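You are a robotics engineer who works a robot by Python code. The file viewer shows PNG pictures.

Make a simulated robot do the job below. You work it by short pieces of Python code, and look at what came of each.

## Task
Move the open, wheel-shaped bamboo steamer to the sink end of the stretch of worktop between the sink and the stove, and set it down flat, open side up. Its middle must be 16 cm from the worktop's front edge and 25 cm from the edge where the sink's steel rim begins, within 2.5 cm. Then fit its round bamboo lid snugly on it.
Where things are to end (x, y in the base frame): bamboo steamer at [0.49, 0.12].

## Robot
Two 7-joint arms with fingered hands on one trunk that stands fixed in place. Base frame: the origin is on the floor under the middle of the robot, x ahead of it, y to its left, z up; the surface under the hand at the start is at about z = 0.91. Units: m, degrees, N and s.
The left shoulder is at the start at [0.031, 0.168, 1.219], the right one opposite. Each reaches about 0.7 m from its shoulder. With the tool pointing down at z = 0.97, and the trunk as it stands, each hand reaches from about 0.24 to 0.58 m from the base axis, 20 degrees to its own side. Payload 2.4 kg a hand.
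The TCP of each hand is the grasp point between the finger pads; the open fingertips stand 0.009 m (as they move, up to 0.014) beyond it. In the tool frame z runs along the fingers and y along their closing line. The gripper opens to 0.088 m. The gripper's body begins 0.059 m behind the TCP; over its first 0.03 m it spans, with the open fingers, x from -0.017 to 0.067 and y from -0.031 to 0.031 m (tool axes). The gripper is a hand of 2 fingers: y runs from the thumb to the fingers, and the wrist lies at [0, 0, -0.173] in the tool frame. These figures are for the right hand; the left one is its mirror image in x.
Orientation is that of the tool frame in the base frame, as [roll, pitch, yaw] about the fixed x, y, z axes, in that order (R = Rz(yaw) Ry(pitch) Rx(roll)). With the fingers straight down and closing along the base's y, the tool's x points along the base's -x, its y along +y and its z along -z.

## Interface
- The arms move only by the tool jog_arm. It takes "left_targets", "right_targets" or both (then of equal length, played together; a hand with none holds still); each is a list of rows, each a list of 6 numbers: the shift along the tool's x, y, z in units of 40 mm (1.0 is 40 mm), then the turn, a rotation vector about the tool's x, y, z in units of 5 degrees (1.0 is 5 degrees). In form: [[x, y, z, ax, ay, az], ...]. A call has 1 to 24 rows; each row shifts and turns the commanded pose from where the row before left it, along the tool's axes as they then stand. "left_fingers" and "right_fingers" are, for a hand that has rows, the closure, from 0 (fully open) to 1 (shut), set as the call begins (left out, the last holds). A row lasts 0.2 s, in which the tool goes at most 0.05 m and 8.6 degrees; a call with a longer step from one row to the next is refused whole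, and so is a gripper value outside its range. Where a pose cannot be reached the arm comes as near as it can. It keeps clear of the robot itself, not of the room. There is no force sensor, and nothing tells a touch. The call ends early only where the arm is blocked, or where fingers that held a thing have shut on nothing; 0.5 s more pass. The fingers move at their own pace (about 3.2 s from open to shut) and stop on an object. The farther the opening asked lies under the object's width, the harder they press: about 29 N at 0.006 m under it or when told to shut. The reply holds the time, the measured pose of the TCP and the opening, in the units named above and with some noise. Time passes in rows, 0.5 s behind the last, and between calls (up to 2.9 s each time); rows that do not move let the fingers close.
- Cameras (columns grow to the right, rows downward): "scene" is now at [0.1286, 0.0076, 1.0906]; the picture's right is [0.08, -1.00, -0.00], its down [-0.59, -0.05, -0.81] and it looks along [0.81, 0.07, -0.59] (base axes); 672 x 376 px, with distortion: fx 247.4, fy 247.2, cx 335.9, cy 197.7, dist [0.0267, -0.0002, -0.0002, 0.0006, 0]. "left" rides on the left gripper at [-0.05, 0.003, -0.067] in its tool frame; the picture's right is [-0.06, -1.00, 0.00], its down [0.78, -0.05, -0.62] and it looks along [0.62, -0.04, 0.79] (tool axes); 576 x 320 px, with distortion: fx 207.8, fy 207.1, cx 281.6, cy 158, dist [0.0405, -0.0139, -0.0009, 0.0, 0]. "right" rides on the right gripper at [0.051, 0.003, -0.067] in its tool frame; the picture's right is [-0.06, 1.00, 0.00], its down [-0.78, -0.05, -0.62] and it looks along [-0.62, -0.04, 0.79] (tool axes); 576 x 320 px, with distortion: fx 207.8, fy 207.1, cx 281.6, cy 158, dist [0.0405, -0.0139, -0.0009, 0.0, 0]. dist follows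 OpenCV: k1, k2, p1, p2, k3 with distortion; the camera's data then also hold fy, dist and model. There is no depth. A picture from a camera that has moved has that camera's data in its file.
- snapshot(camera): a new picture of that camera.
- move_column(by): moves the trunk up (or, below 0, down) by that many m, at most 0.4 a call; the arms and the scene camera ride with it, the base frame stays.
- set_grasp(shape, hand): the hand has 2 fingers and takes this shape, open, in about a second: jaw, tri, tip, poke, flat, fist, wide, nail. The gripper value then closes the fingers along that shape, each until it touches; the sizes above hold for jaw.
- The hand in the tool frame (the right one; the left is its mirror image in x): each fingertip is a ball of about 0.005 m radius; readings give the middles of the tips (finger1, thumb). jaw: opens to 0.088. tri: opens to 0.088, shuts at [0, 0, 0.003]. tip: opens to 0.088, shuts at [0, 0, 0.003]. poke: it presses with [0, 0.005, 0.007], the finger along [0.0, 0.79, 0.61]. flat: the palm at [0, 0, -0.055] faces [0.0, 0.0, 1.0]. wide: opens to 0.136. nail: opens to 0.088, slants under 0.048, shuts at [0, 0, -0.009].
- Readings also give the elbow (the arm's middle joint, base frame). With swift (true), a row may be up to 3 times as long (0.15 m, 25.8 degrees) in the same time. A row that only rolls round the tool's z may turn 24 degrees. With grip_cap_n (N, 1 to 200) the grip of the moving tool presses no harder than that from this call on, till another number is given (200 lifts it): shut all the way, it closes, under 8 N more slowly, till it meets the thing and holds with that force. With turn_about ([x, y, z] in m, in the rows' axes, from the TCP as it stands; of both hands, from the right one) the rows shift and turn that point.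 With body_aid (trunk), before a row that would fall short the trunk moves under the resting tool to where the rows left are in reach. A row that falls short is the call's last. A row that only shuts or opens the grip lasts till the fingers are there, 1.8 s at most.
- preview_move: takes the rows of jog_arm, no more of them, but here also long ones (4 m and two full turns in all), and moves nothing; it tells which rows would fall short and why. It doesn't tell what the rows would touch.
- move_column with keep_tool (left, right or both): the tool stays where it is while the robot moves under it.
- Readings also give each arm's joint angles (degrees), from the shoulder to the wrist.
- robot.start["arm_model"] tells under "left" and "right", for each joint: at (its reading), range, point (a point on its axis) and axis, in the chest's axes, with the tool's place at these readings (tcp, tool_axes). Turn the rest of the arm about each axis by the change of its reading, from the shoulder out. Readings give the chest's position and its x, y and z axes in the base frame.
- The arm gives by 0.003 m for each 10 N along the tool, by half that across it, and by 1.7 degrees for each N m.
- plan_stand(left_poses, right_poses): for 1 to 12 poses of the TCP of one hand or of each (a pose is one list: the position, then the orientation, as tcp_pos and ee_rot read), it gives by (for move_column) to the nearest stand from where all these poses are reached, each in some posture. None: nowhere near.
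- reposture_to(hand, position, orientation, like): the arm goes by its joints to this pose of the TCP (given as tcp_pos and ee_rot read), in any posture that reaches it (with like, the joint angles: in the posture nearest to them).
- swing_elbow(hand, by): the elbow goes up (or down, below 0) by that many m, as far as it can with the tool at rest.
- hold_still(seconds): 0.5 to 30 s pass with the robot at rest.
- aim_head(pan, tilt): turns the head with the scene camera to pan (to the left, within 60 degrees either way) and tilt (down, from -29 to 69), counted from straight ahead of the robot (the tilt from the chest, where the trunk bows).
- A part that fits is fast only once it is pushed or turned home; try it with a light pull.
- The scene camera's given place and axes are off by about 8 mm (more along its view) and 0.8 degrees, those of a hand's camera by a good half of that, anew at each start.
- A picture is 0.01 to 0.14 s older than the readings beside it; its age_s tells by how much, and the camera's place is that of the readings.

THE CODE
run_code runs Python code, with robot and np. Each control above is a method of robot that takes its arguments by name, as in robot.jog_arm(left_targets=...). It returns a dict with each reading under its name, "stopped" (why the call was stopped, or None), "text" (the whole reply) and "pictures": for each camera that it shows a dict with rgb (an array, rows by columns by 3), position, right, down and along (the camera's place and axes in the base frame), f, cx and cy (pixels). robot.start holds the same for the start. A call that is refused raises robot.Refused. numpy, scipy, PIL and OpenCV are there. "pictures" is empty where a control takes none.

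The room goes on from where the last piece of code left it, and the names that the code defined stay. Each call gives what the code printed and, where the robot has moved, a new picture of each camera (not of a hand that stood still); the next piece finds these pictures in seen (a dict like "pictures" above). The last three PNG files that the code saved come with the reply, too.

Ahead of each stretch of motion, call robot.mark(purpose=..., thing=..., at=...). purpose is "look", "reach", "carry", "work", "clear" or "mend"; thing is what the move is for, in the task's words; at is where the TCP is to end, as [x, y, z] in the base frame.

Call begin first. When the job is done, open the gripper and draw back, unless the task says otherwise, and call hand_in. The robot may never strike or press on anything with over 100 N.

Request:
begin()

```text
The code runs in /workdir/runs/start0.
clock: 0.0
left_tcp_pos: [0.3988, 0.1278, 1.1865]
left_ee_rot: [180.0, -0.1, 180.0]
left_finger_gap: 0.088
left_shape: jaw
left_fingertips: [[-0.0008, 0.0489, 0.0029], [-0.0002, -0.0504, 0.0035]]
left_joint angles: [98.1, 37.1, -67.4, 95.1, -82.8, 115.2, -29.5]
left_elbow: [0.2603, 0.3104, 1.2514]
right_tcp_pos: [0.4181, -0.2435, 1.1569]
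right_ee_rot: [-179.9, -0.1, -180.0]
right_finger_gap: 0.0879
right_shape: jaw
right_fingertips: [[-0.0004, 0.0489, 0.0042], [-0.001, -0.0486, 0.0029]]
right_joint angles: [90.6, 51.0, -63.1, 90.3, 88.6, -115.3, -51.4]
right_elbow: [0.2229, -0.3638, 1.2223]
trunk travel left (down, up): [-0.448, 0.402]
chest position: [0.0164, -0.0003, 1.2202]
chest axes: [[0.9988, -0.0004, -0.049], [0.0004, 1.0, 0.0004], [0.049, -0.0004, 0.9988]]
head pan, tilt: [4.8, 35.9]
at 0 s; pictures: scene, right, left
```

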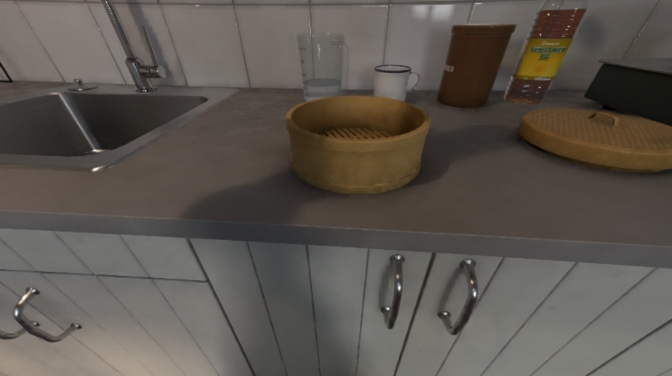

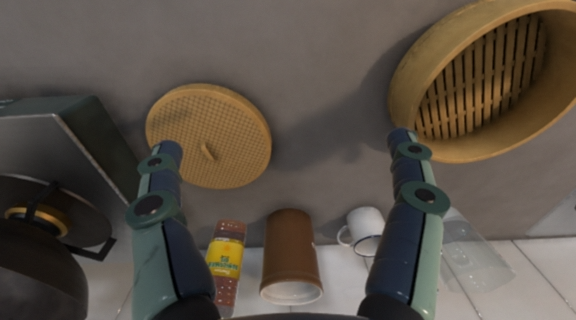

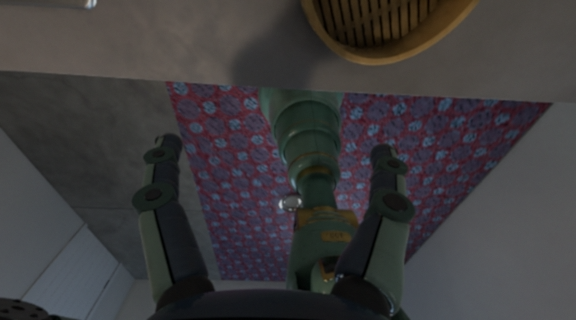

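```python
import cv2, json
from PIL import Image
from scipy.spatial.transform import Rotation as Rot
S=robot.start
print(S.keys())
for k,v in S['pictures'].items():
    print(k,{a:b for a,b in v.items() if a!='rgb'})
print(S['arm_model'])
def up(p,name,s=2,crop=None):
    im=p['rgb']
    if crop: im=im[crop[1]:crop[3],crop[0]:crop[2]]
    Image.fromarray(np.array(im,dtype=np.uint8)).resize((int(im.shape[1]*s),int(im.shape[0]*s)),Image.LANCZOS).save(name)
for k in S['pictures']: up(S['pictures'][k],k+'.png',2.5)
```

```text
dict_keys(['stopped', 'text', 'clock', 'left_tcp_pos', 'left_ee_rot', 'left_finger_gap', 'left_shape', 'left_fingertips', 'left_joint angles', 'left_elbow', 'right_tcp_pos', 'right_ee_rot', 'right_finger_gap', 'right_shape', 'right_fingertips', 'right_joint angles', 'right_elbow', 'trunk travel left (down, up)', 'chest position', 'chest axes', 'head pan, tilt', 'pictures', 'arm_model'])
scene {'position': array([0.1286, 0.0076, 1.0906]), 'right': array([ 8.320e-02, -9.965e-01, -7.000e-04]), 'down': array([-0.587 , -0.0484, -0.8082]), 'along': array([ 0.8053,  0.0676, -0.5889]), 'f': 247.4, 'cx': 335.9, 'cy': 197.7, 'fy': 247.2, 'dist': array([ 0.0267, -0.0002, -0.0002,  0.0006,  0.    ]), 'model': 'radial', 'age_s': 0.125}
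right {'position': array([ 0.3679, -0.2426,  1.223 ]), 'right': array([ 6.110e-02,  9.982e-01, -1.000e-04]), 'down': array([ 0.7853, -0.0481,  0.6173]), 'along': array([ 0.6162, -0.0378, -0.7868]), 'f': 207.8, 'cx': 281.6, 'cy': 158.0, 'fy': 207.1, 'dist': array([ 0.0405, -0.0139, -0.0009,  0.    ,  0.    ]), 'model': 'radial', 'age_s': 0.117}
left {'position': array([0.4499, 0.1293, 1.2533]), 'right': array([ 6.030e-02, -9.982e-01, -4.000e-04]), 'down': array([-0.7837, -0.0475,  0.6194]), 'along': array([-0.6183, -0.037 , -0.7851]), 'f': 207.8, 'cx': 281.6, 'cy': 158.0, 'fy': 207.1, 'dist': array([ 0.0405, -0.0139, -0.0009,  0.    ,  0.    ]), 'model': 'radial', 'age_s': 0.105}
{'left': {'at': [98.11, 37.08, -67.4, 95.09, -82.84, 115.24, -29.53], 'range': [[-66.0, 170.0], [-23.0, 147.0], [-147.0, 147.0], [2.0, 144.0], [-164.0, 164.0], [-115.0, 115.0], [-172.0, 172.0]], 'point': [[0.0155, 0.1042, 0.0002], [0.0155, 0.1683, 0.0002], [0.0795, 0.2172, 0.0095], [0.2425, 0.3111, 0.044], [0.2991, 0.263, 0.0842], [0.3709, 0.1294, 0.1604], [0.3738, 0.1294, 0.1054]], 'axis': [[0.0, -1.0, 0.0004], [-0.1447, 0.0004, 0.9895], [-0.7894, -0.6029, -0.1152], [0.3629, -0.307, -0.8798], [-0.423, 0.787, -0.4491], [0.869, 0.4927, 0.0448], [-0.0516, 0.0002, 0.9987]], 'slides': [False, False, False, False, False, False, False], 'tcp': [0.3798, 0.1293, -0.0125], 'tool_axes': [[-0.9987, 0.0002, -0.0516], [0.0002, 1.0, -0.0002], [0.0516, -0.0002, -0.9987]]}, 'right': {'at': [90.58, 51.04, -63.07, 90.28, 88.57, -115.28, -51.43], 'range': [[-66.0, 170.0], [-23.0, 147.0], [-147.0, 147.0], [2.0, 144.0], [-164.0, 164.0], [-115.0, 115.0], [-172.0, 172.0]], 'point': [[0.0154, -0.1032, 0.0003], [0.0154, -0.1673, 0.0003], [0.0664, -0.2304, 0.001], [0.2043, -0.3622, 0.0154], [0.2763, -0.3384, 0.0527], [0.3924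, -0.2426, 0.1311], [0.3952, -0.2427, 0.0762]], 'axis': [[0.0, -1.0, 0.0004], [0.0138, -0.0004, -0.9999], [0.6287, -0.7776, 0.009], [-0.3645, -0.2844, 0.8867], [0.6839, 0.5645, 0.4622], [0.6227, -0.7818, 0.0334], [0.0518, -0.0014, -0.9987]], 'slides': [False, False, False, False, False, False, False], 'tcp': [0.4013, -0.2428, -0.0417], 'tool_axes': [[-0.9987, -0.0001, -0.0518], [-0.0001, 1.0, -0.0014], [0.0518, -0.0014, -0.9987]]}}
at 0 s; pictures: scene.png, right.png, left.png
```

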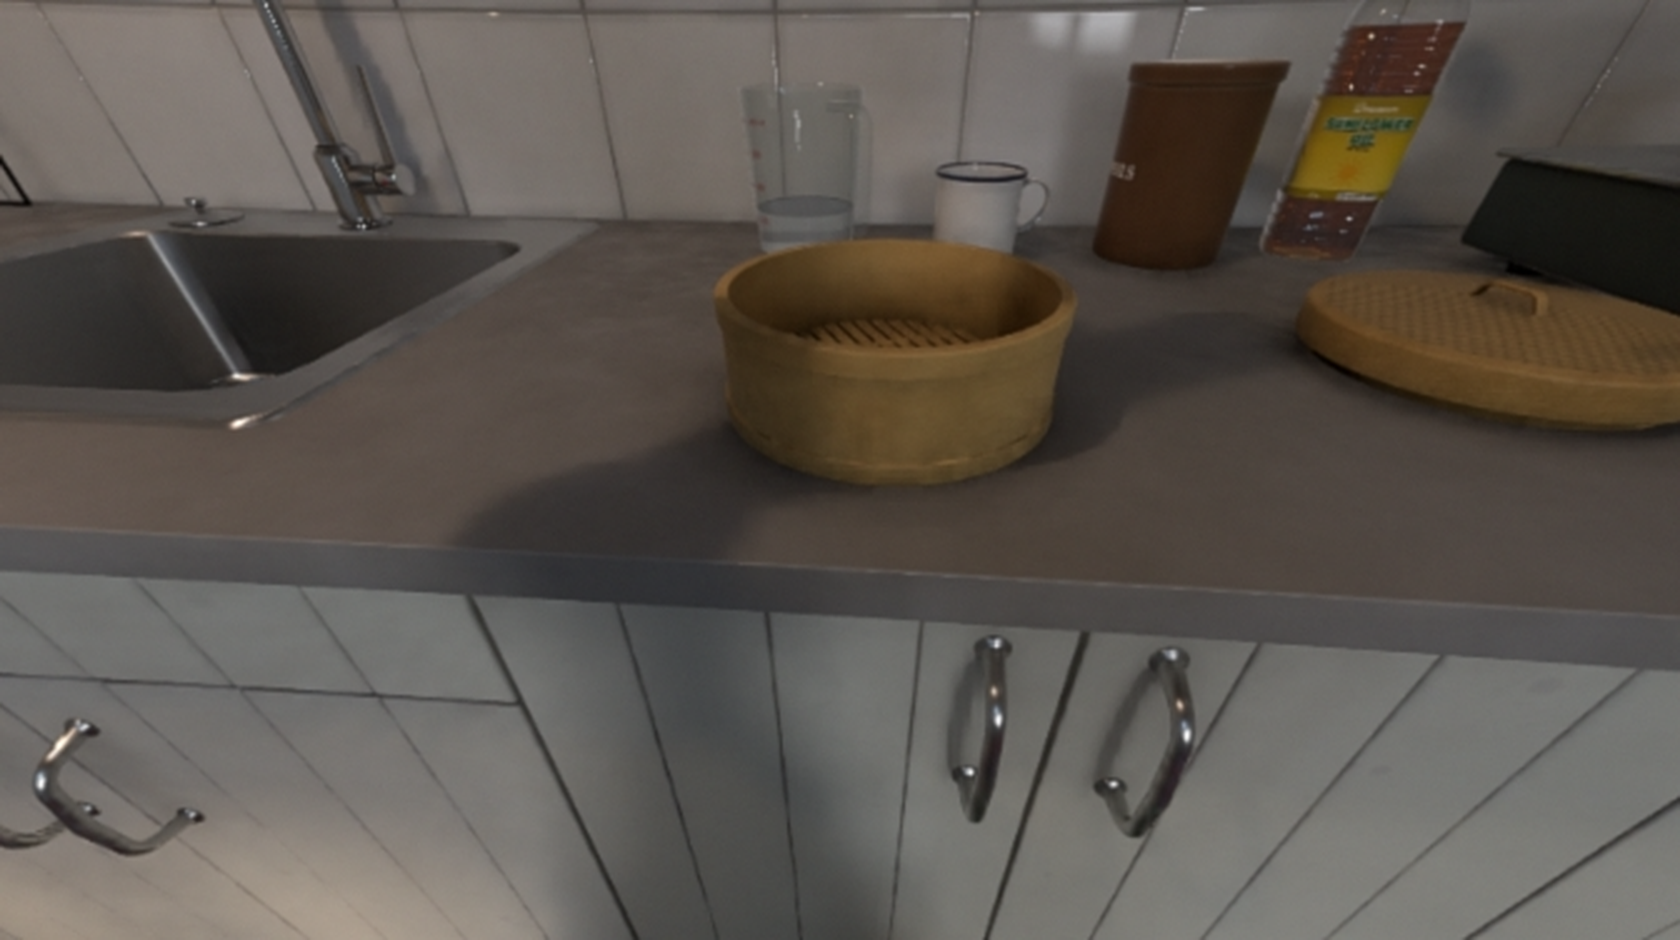

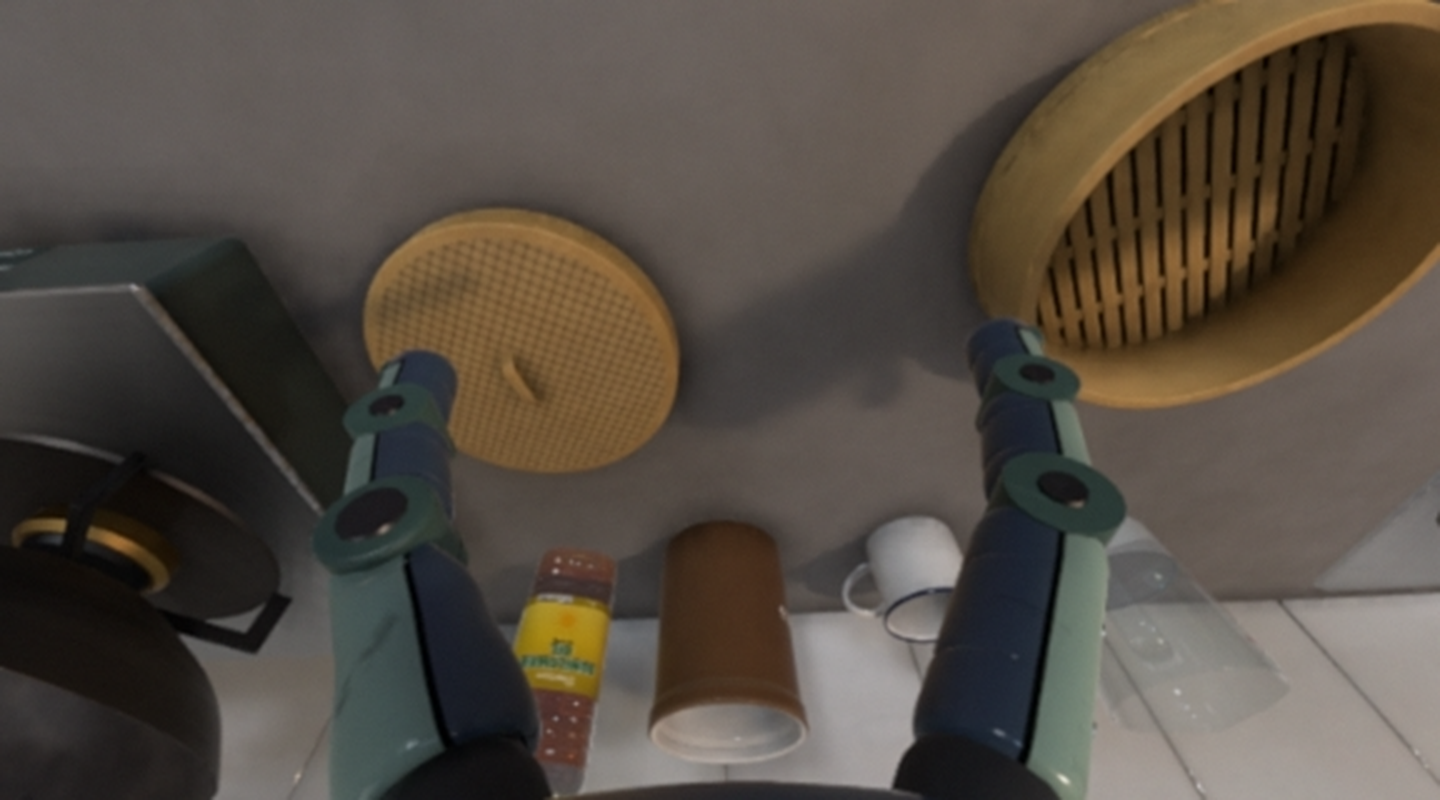

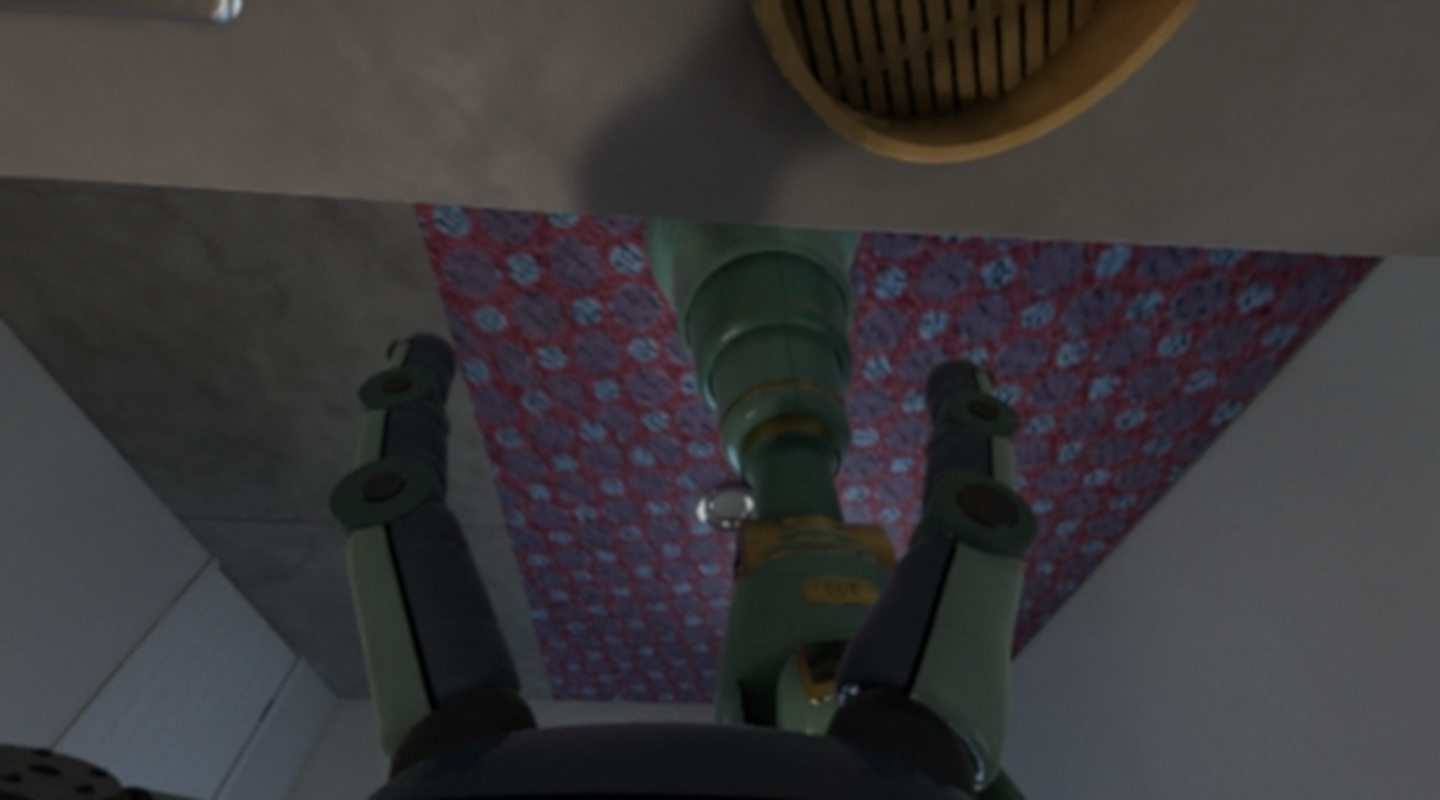

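```python
def Kd(p): return np.array([[p['f'],0,p['cx']],[0,p.get('fy',p['f']),p['cy']],[0,0,1.]]), np.array(p.get('dist',np.zeros(5)),float)
def Rc(p): return np.stack([p['right'],p['down'],p['along']],1)
def ray(p,uv):
    K,d=Kd(p); uv=np.array(uv,float).reshape(-1,1,2)
    n=cv2.undistortPoints(uv,K,d).reshape(-1,2)
    r=np.c_[n,np.ones(len(n))]@Rc(p).T
    return r/np.linalg.norm(r,axis=1)[:,None]
def bp(p,uv,z):
    r=ray(p,uv); o=np.array(p['position']); return o+r*((z-o[2])/r[:,2])[:,None]
def proj(p,P):
    K,d=Kd(p); Pc=(np.array(P,float).reshape(-1,3)-p['position'])@np.linalg.inv(Rc(p)).T
    uv,_=cv2.projectPoints(Pc,np.zeros(3),np.zeros(3),K,d); return uv.reshape(-1,2)
def tri(obs):
    A=np.zeros((3,3));b=np.zeros(3)
    for p,uv in obs:
        r=ray(p,uv)[0];M=np.eye(3)-np.outer(r,r);A+=M;b+=M@p['position']
    X=np.linalg.solve(A,b); return X,[np.round(proj(p,X)[0]-uv,1) for p,uv in obs]
sc,rc,lc=[S['pictures'][k] for k in('scene','right','left')]
u=lambda l,s=2.5:(np.array(l,float)+.5)/s-.5
np.set_printoptions(precision=4,suppress=True)
print('front edge scene',bp(sc,u([[10,527],[450,547],[900,574],[1300,594],[1670,616]]),.91))
print('front edge left',bp(lc,u([[10,177],[415,203],[860,232],[1380,257]]),.91))
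print('sink rim scene',bp(sc,u([[262,420],[400,340],[598,226],[10,417],[230,428]]),.91))
print('sink rim left',bp(lc,u([[243,5],[235,22],[10,12]]),.91))
print('sink rim right',bp(rc,u([[1312,585],[1438,475]]),.91))
print('handle',tri([(sc,u([1477,294])),(rc,u([537,402]))]),tri([(sc,u([1541,314])),(rc,u([510,357]))]))
up(sc,'a.png',7,(270,80,450,205)); up(sc,'b.png',8,(505,95,672,185)); up(rc,'c.png',8,(135,70,285,200))
```

```text
front edge scene [[ 0.3208  0.3955  0.91  ]
 [ 0.3225  0.1967  0.91  ]
 [ 0.3212 -0.0014  0.91  ]
 [ 0.3234 -0.1608  0.91  ]
 [ 0.3239 -0.2892  0.91  ]]
front edge left [[ 0.3256  0.5529  0.91  ]
 [ 0.3262  0.3087  0.91  ]
 [ 0.3256  0.0178  0.91  ]
 [ 0.3268 -0.3371  0.91  ]]
sink rim scene [[0.4216 0.3693 0.91  ]
 [0.5431 0.37   0.91  ]
 [0.9011 0.3659 0.91  ]
 [0.4118 0.5076 0.91  ]
 [0.4113 0.379  0.91  ]]
sink rim left [[0.423  0.3675 0.91  ]
 [0.4152 0.3752 0.91  ]
 [0.4135 0.4923 0.91  ]]
sink rim right [[0.9011 0.3533 0.91  ]
 [0.7372 0.3564 0.91  ]]
handle (array([ 0.5764, -0.3693,  0.9521]), [array([-2. , -0.7]), array([-1.4, -1. ])]) (array([ 0.5391, -0.3771,  0.9523]), [array([-3.2, -0.9]), array([-2. , -1.4])])
at 0 s; pictures: a.png, b.png, c.png
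```

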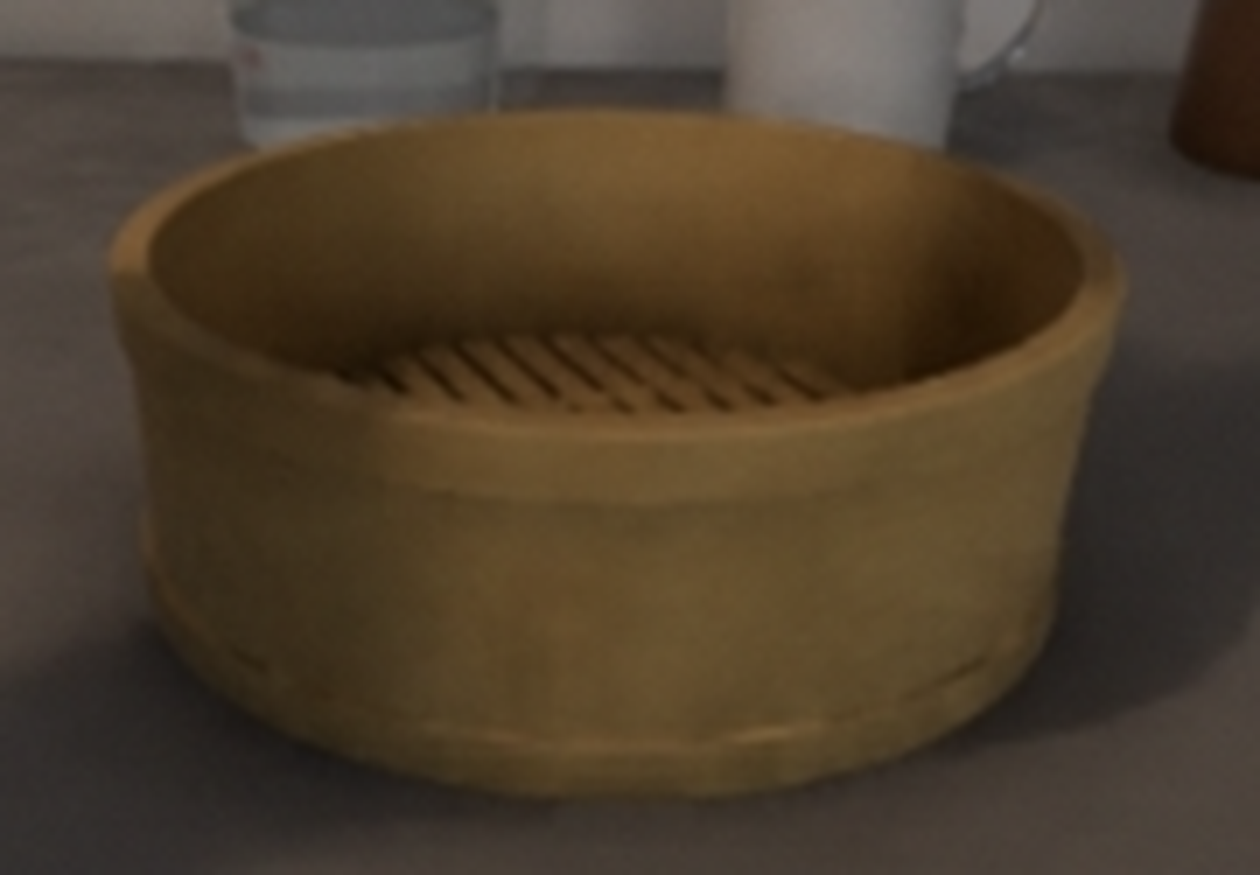

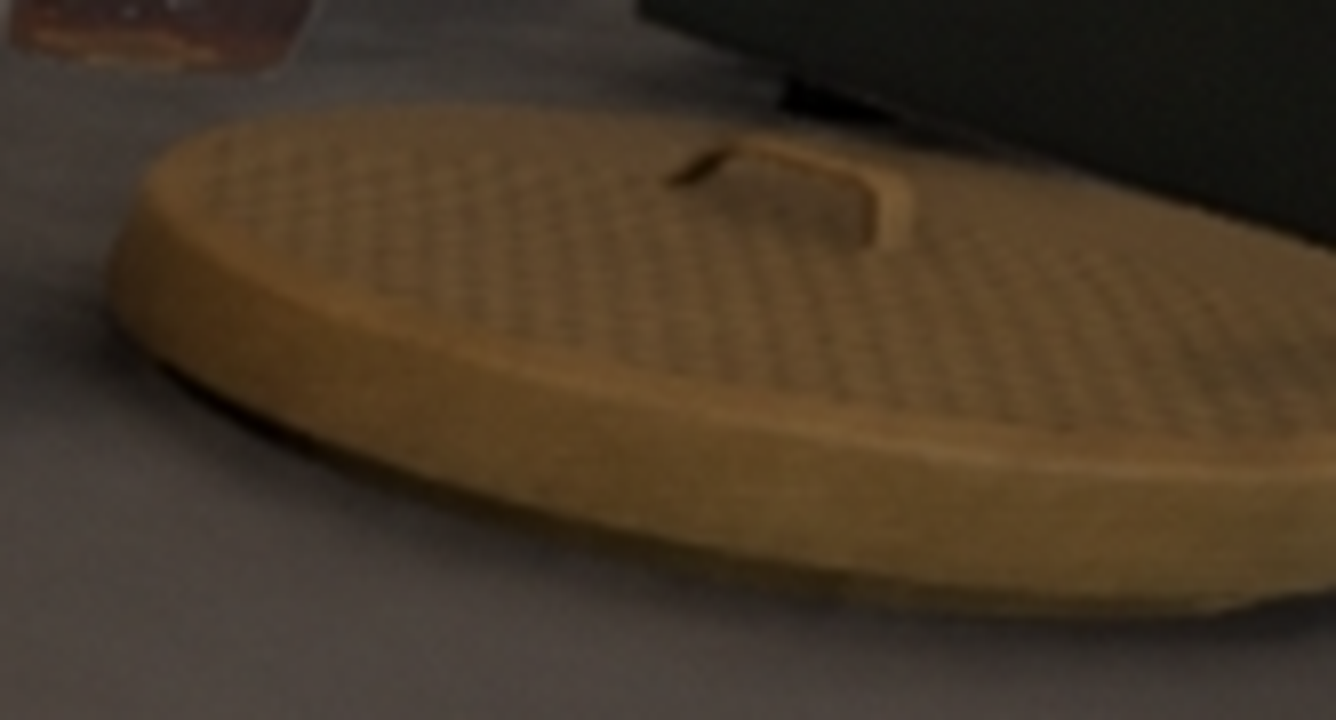

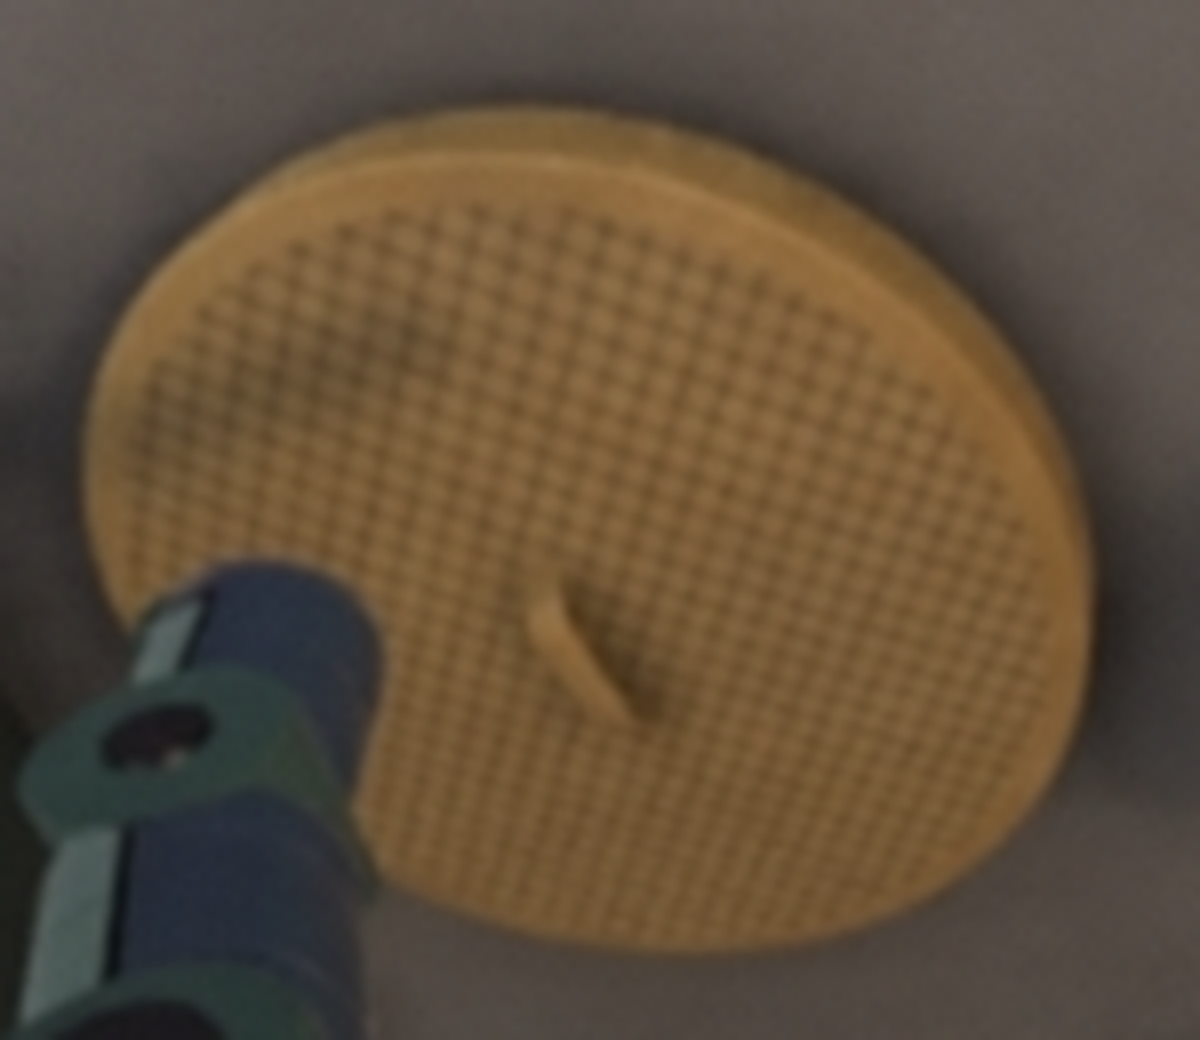

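```python
from scipy.optimize import least_squares
def uc(l,s,o): return (np.array(l,float)+.5)/s-.5+np.array(o)
def circ(P):
    A=np.c_[2*P[:,:2],np.ones(len(P))];b=(P[:,:2]**2).sum(1);x=np.linalg.lstsq(A,b,rcond=None)[0]
    r=np.sqrt(x[2]+x[0]**2+x[1]**2);return np.array([x[0],x[1],r,np.std(np.linalg.norm(P[:,:2]-x[:2],axis=1))])
st_sc_out=uc([[110,262],[135,212],[200,170],[330,130],[480,111],[610,107],[780,119],[940,152],[1050,200],[1110,245],[1126,285],[1090,338],[1000,385],[860,422],[700,438],[560,438],[400,420],[250,380],[160,325]],7,(270,80))
st_sc_in=uc([[150,260],[165,222],[230,175],[1000,200],[1060,235],[1085,275],[1060,325],[980,368],[860,398],[700,413],[560,412],[400,395],[270,360],[180,310]],7,(270,80))
st_sc_bot=uc([[160,630],[230,700],[330,752],[450,785],[540,797],[700,799],[820,778],[930,735],[1010,680],[1050,620]],7,(270,80))
st_r_out=u([[1085,402],[1150,408],[1230,390],[1310,357],[1380,312],[1435,265]])
st_l_out=u([[755,15],[778,70],[830,125],[885,155],[940,163],[1000,153],[1070,121],[1140,68],[1192,12]])
for z in(.97,.975,.98,.985,.99,.995,1.0):
    print(z,circ(bp(sc,st_sc_out,z)),circ(bp(sc,st_sc_in,z)),circ(bp(rc,st_r_out,z)),circ(bp(lc,st_l_out,z)))
for z in (.905,.91,.915): print(z,circ(bp(sc,st_sc_bot,z)))
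lid_r=uc([[84,470],[105,365],[160,275],[250,200],[370,160],[480,150],[600,162],[720,200],[850,275],[960,365],[1040,470],[1088,590],[1080,720],[1030,820],[940,895],[820,940],[690,953],[550,940],[420,900],[125,630],[95,560]],8,(135,70))
lid_s=uc([[143,190],[175,148],[260,115],[400,102],[560,106],[170,232],[260,290],[400,350],[600,405],[800,445],[1000,468],[1200,477],[1320,470]],8,(505,95))
for z in(.93,.935,.94,.945,.95):
    print(z,circ(bp(rc,lid_r,z)),circ(bp(sc,lid_s,z)))
up(rc,'a.png',6,(376,0,576,180)); up(lc,'b.png',6,(290,0,490,80))
```

```text
0.97 [0.518  0.0086 0.1093 0.0012] [0.5166 0.0086 0.0994 0.0011] [0.4853 0.014  0.1067 0.0005] [0.4881 0.015  0.1037 0.0007]
0.975 [0.5018 0.0085 0.1048 0.0011] [0.5005 0.0086 0.0953 0.0011] [0.483  0.0089 0.1046 0.0005] [0.4874 0.017  0.1019 0.0007]
0.98 [0.4857 0.0085 0.1002 0.0011] [0.4844 0.0085 0.0912 0.0011] [0.4806 0.0038 0.1025 0.0005] [0.4867 0.0191 0.1001 0.0006]
0.985 [0.4696 0.0084 0.0957 0.001 ] [0.4683 0.0085 0.0871 0.001 ] [ 0.4783 -0.0012  0.1003  0.0005] [0.4861 0.0211 0.0982 0.0006]
0.99 [0.4534 0.0084 0.0912 0.001 ] [0.4522 0.0084 0.083  0.001 ] [ 0.476  -0.0063  0.0982  0.0004] [0.4854 0.0231 0.0964 0.0006]
0.995 [0.4373 0.0084 0.0866 0.0009] [0.4361 0.0084 0.0788 0.0009] [ 0.4737 -0.0114  0.0961  0.0004] [0.4847 0.0251 0.0946 0.0006]
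1.0 [0.4211 0.0083 0.0821 0.0009] [0.4201 0.0083 0.0747 0.0009] [ 0.4714 -0.0164  0.094   0.0004] [0.484  0.0271 0.0927 0.0006]
0.905 [0.4956 0.0088 0.1027 0.0006]
0.91 [0.4857 0.0088 0.0999 0.0005]
0.915 [0.4758 0.0088 0.0971 0.0005]
0.93 [ 0.568  -0.377   0.1025  0.0007] [ 0.5938 -0.4075  0.1118  0.0037]
0.935 [ 0.5646 -0.3747  0.1008  0.0007] [ 0.5793 -0.3946  0.1083  0.0035]
0.94 [ 0.5612 -0.3724  0.099   0.0007] [ 0.5648 -0.3817  0.1048  0.0034]
0.945 [ 0.5578 -0.3701  0.0973  0.0007] [ 0.5504 -0.3688  0.1014  0.0033]
0.95 [ 0.5544 -0.3678  0.0955  0.0007] [ 0.5359 -0.3558  0.0979  0.0032]
at 0 s; pictures: a.png, b.png
```

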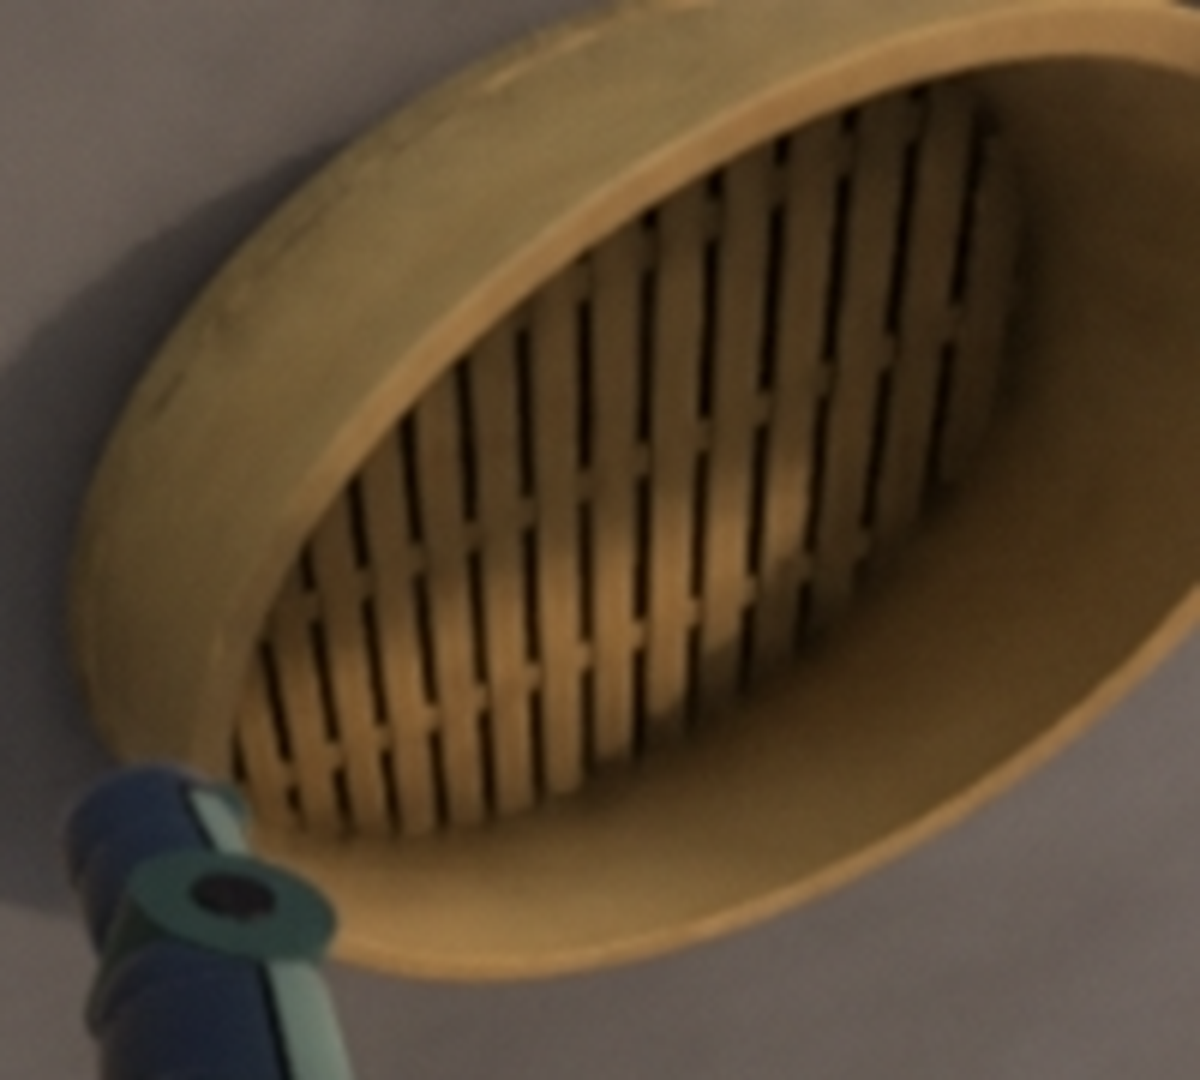

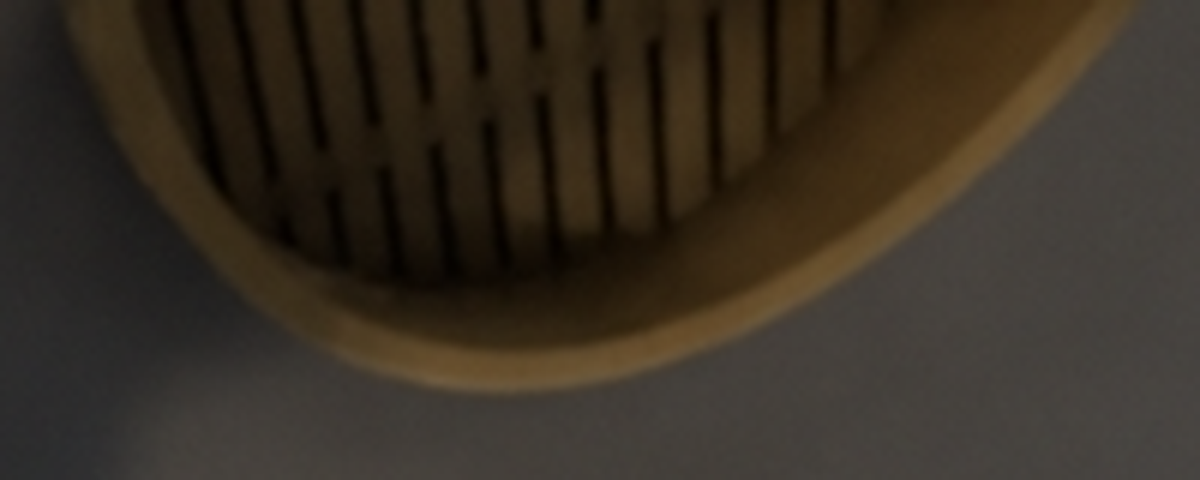

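```python
def Rm(e): return Rot.from_euler('xyz',e,degrees=True).as_matrix()
def eul(R): return Rot.from_matrix(R).as_euler('xyz',degrees=True)
R0=Rm([180,0,180])
def ori(yaw,tilt): # tilt>0: fingers point forward (along the yawed +x)
    return Rot.from_euler('z',yaw,degrees=True).as_matrix()@Rot.from_euler('y',-tilt,degrees=True).as_matrix()@R0
print(ori(0,20))
def pose(p,R): return [float(x) for x in list(p)+list(eul(R))]
L=[pose([.486,.107,.955],R0),pose([.488,.215,.955],R0),pose([.488,.215,1.03],R0)]
def ps(**k):
    try:
        r=robot.plan_stand(**k); return r['text']
    except robot.Refused as e: return 'refused '+str(e)
print('L',ps(left_poses=L))
for t in (0,10,15,20,25,30,35):
    print(t,'pick',ps(right_poses=[pose([.56,-.372,.955],ori(12,t)),pose([.56,-.372,1.03],ori(12,t))]))
    print(t,'place',ps(right_poses=[pose([.488,.12,1.015],ori(30,t)),pose([.488,.12,1.06],ori(30,t))]))
```

```text
[[-0.9397  0.      0.342 ]
 [ 0.      1.      0.    ]
 [-0.342   0.     -0.9397]]
L by: -0.1
0 pick by: None
0 place by: None
10 pick by: None
10 place by: None
15 pick by: None
15 place by: None
20 pick by: None
20 place by: None
25 pick by: None
25 place by: 0.1
30 pick by: -0.1
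30 place by: 0.1
35 pick by: -0.1
35 place by: 0.1
at 0 s; pictures: scene
```

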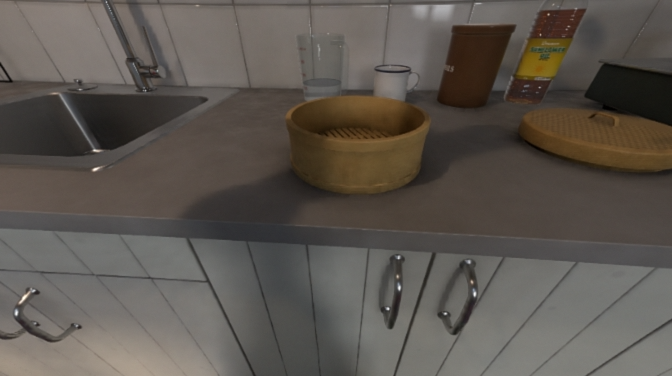

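```python
AM=S['arm_model']
def fk(h,q,st=S):
    m=AM[h];T=np.eye(4);pts=[]
    for i in range(7):
        a=np.array(m['axis'][i]);a=a/np.linalg.norm(a);p=np.array(m['point'][i])
        pts.append(T[:3,:3]@p+T[:3,3])
        R=Rot.from_rotvec(a*np.radians(q[i]-m['at'][i])).as_matrix();M=np.eye(4);M[:3,:3]=R;M[:3,3]=p-R@p;T=T@M
    C=np.array(st['chest axes']).T;c=np.array(st['chest position'])
    return c+C@(T[:3,:3]@m['tcp']+T[:3,3]),C@T[:3,:3]@np.array(m['tool_axes']).T,np.array(pts)@C.T+c
for h in('left','right'): print(fk(h,AM[h]['at']))
def rows_from(p0,Ra,path):
    rows=[];p=np.array(p0,float);R=Ra
    for q,Rq in path:
        rows.append([float(x) for x in list(R.T@(np.array(q)-p)/.04)+list(np.degrees(Rot.from_matrix(R.T@Rq).as_rotvec())/5)]);p=np.array(q,float);R=Rq
    return rows
cur={h:(np.array(S[h+'_tcp_pos']),Rm(S[h+'_ee_rot'])) for h in('left','right')}
def pv(h,path):
    try: return robot.preview_move(**{h+'_targets':rows_from(*cur[h],path)})['text']
    except robot.Refused as e: return 'refused '+str(e)
for t in (0,10,20):
    print('L',t,pv('left',[([.486,.107,1.03],ori(0,t)),([.486,.107,.955],ori(0,t)),([.488,.215,.975],ori(0,t)),([.488,.215,.955],ori(0,t)),([.488,.215,1.03],ori(0,t))]))
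for t in (15,20,25,30,35):
    print('R',t,pv('right',[([.56,-.372,1.02],ori(12,t)),([.56,-.372,.955],ori(12,t)),([.55,-.34,1.05],ori(12,t)),([.488,.12,1.06],ori(30,t)),([.488,.12,1.015],ori(30,t))]))
```

```text
(array([0.3952, 0.1289, 1.1892]), array([[-1.    ,  0.0006,  0.0026],
       [ 0.0006,  1.    ,  0.0002],
       [-0.0026,  0.0002, -1.    ]]), array([[0.0319, 0.1039, 1.2197],
       [0.032 , 0.168 , 1.2197],
       [0.0964, 0.2169, 1.2259],
       [0.2609, 0.3107, 1.2524],
       [0.3194, 0.2625, 1.2897],
       [0.3948, 0.1289, 1.3623],
       [0.395 , 0.1289, 1.3072]]))
(array([ 0.4151, -0.2432,  1.1588]), array([[-1.    ,  0.0002,  0.0028],
       [ 0.0003,  1.    , -0.001 ],
       [-0.0028, -0.001 , -1.    ]]), array([[ 0.0318, -0.1035,  1.2197],
       [ 0.0317, -0.1676,  1.2197],
       [ 0.0827, -0.2307,  1.2179],
       [ 0.2211, -0.3626,  1.2254],
       [ 0.2948, -0.3388,  1.2592],
       [ 0.4147, -0.2431,  1.3318],
       [ 0.4148, -0.2432,  1.2768]]))
L 0 every row is in reach
left fingertips at the last pose, as now bent (base frame): [[0.487, 0.265, 1.028], [0.487, 0.166, 1.028]]
L 10 every row is in reach
left fingertips at the last pose, as now bent (base frame): [[0.488, 0.265, 1.028], [0.488, 0.166, 1.028]]
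L 20 every row is in reach
left fingertips at the last pose, as now bent (base frame): [[0.488, 0.265, 1.028], [0.488, 0.166, 1.028]]
R 15 right hand would fall short: row 1, 2, 3, 4, 5 (row 1: the arm is stretched; short by 0.014 m and 1.0 degrees; the last pose is in reach with the trunk moved by 0.05 m; with body_aid the robot looks for a place from which the rows are in reach)
right fingertips at the last pose, as now bent (base frame): [[0.464, 0.163, 1.011], [0.513, 0.078, 1.012]]
R 20 right hand would fall short: row 2, 4, 5 (row 2: the arm is stretched; short by 0.032 m and 0.0 degrees; the last pose is in reach with the trunk moved by 0.05 m; with body_aid the robot looks for a place from which the rows are in reach)
right fingertips at the last pose, as now bent (base frame): [[0.464, 0.163, 1.011], [0.513, 0.078, 1.012]]
R 25 right hand would fall short: row 4, 5 (row 4: the arm would meet the other arm; short by 0.032 m and 1.0 degrees; the last pose is in reach with the trunk moved by 0.05 m; with body_aid the robot looks for a place from which the rows are in reach)
right fingertips at the last pose, as now bent (base frame): [[0.465, 0.164, 1.011], [0.513, 0.079, 1.012]]
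R 30 right hand would fall short: row 4, 5 (row 4: the arm would meet the other arm; short by 0.038 m and 1.0 degrees; the last pose is in reach with the trunk moved by 0.05 m; with body_aid the robot looks for a place from which the rows are in reach)
right fingertips at the last pose, as now bent (base frame): [[0.465, 0.164, 1.012], [0.513, 0.079, 1.012]]
R 35 right hand would fall short: row 4, 5 (row 4: the arm would meet the other arm; short by 0.041 m and 2.0 degrees; the last pose is in reach with the trunk moved by 0.05 m; with body_aid the robot looks for a place from which the rows are in reach)
right fingertips at the last pose, as now bent (base frame): [[0.465, 0.164, 1.012], [0.514, 0.079, 1.013]]
at 0 s; pictures: scene
```

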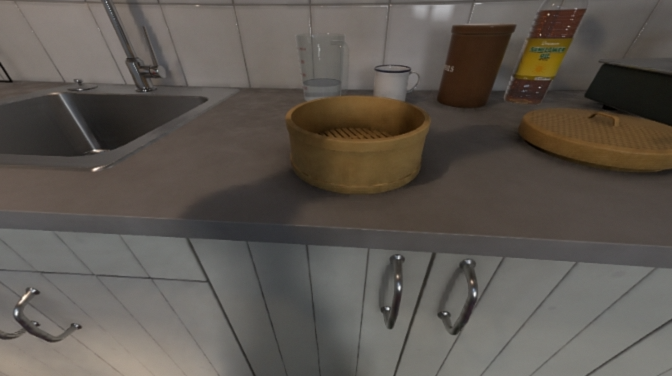

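```python
from scipy.spatial.transform import Slerp
from scipy.special import comb
def bez(ctrl,Ra,Rb,n,ease=True):
    C=np.array(ctrl,float);k=len(C)-1;t=np.linspace(0,1,400)
    P=sum(comb(k,i)*(t**i*(1-t)**(k-i))[:,None]*C[i] for i in range(k+1))
    s=np.r_[0,np.cumsum(np.linalg.norm(np.diff(P,axis=0),axis=1))]+1e-12*t;s/=s[-1]
    f=np.arange(1,n+1)/n
    if ease: f=.75*(3*f**2-2*f**3)+.25*f
    f=np.clip(f,0,1)
    sl=Slerp([0,1],Rot.from_matrix([Ra,Rb]))
    return [(np.array([np.interp(x,s,P[:,j]) for j in range(3)]),sl(x).as_matrix()) for x in f]
last=S
def go(paths,fingers={},**kw):
    global last
    a={}
    for h,pa in paths.items(): a[h+'_targets']=rows_from(*cur[h],pa)
    for h,f in fingers.items(): a[h+'_fingers']=f
    r=robot.jog_arm(**a,**kw);last=r
    for h,pa in paths.items():
        cur[h]=(np.array(pa[-1][0],float),pa[-1][1])
        print(h,'cmd',cur[h][0],eul(cur[h][1]).round(1),'meas',r[h+'_tcp_pos'],r[h+'_ee_rot'],'gap',r[h+'_finger_gap'],r[h+'_joint angles'],r[h+'_fingertips'])
    print('stopped',r['stopped'],'t',r['clock'])
    if r['stopped']: print(r['text'])
    return r
print('floor far edge',[bp(sc,uc([[600,335]],7,(270,80)),z) for z in(.915,.92,.925,.93)])
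robot.mark(purpose='reach',thing='bamboo steamer',at=[.486,.108,.957])
p0,Ra=cur['left']
r=go({'left':bez([p0,[.486,.108,1.14],[.486,.108,1.025]],Ra,R0,8)},{'left':.45})
```

```text
floor far edge [array([[0.606 , 0.0093, 0.915 ]]), array([[0.5924, 0.0093, 0.92  ]]), array([[0.5788, 0.0092, 0.925 ]]), array([[0.5652, 0.0092, 0.93  ]])]
left cmd [0.486 0.108 1.025] [180.   0. 180.] meas [0.4859, 0.1091, 1.0264] [179.9, -0.1, 179.9] gap 0.0495 [89.0, 26.8, -87.9, 71.4, -93.3, 89.4, -45.4] [[0.0003, 0.0285, 0.0039], [-0.0011, -0.0297, 0.0036]]
stopped None t 2.7
at 3 s; pictures: scene, left
```

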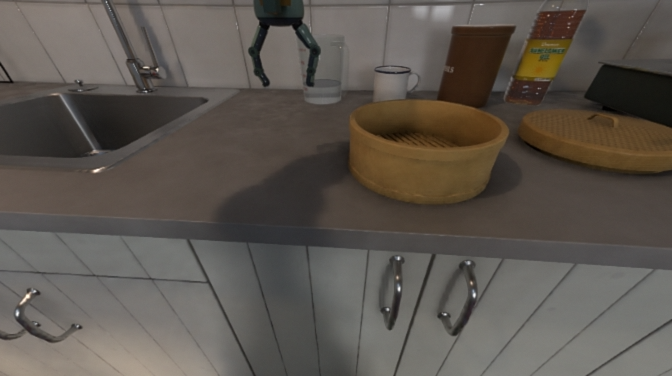

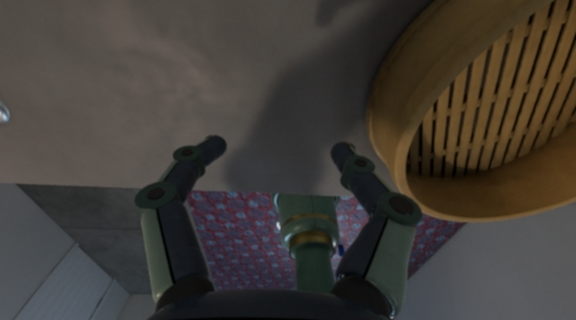

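```python
s1=seen['scene'];l1=seen['left']
s1b=robot.snapshot(camera='scene')['pictures']['scene'];r1=robot.snapshot(camera='right')['pictures']['right']
print(np.abs(s1b['rgb'].astype(float)-s1['rgb'])[90:210,340:520].mean(), s1['position'],s1b['position'])
up(s1b,'a.png',7,(340,85,520,210)); up(l1,'b.png',4,(346,0,576,240)); up(r1,'c.png',4,(300,0,576,200))
```

```text
0.8198765432098766 [0.1288 0.0074 1.0927] [0.1288 0.0074 1.0927]
at 3 s; pictures: a.png, b.png, c.png
```

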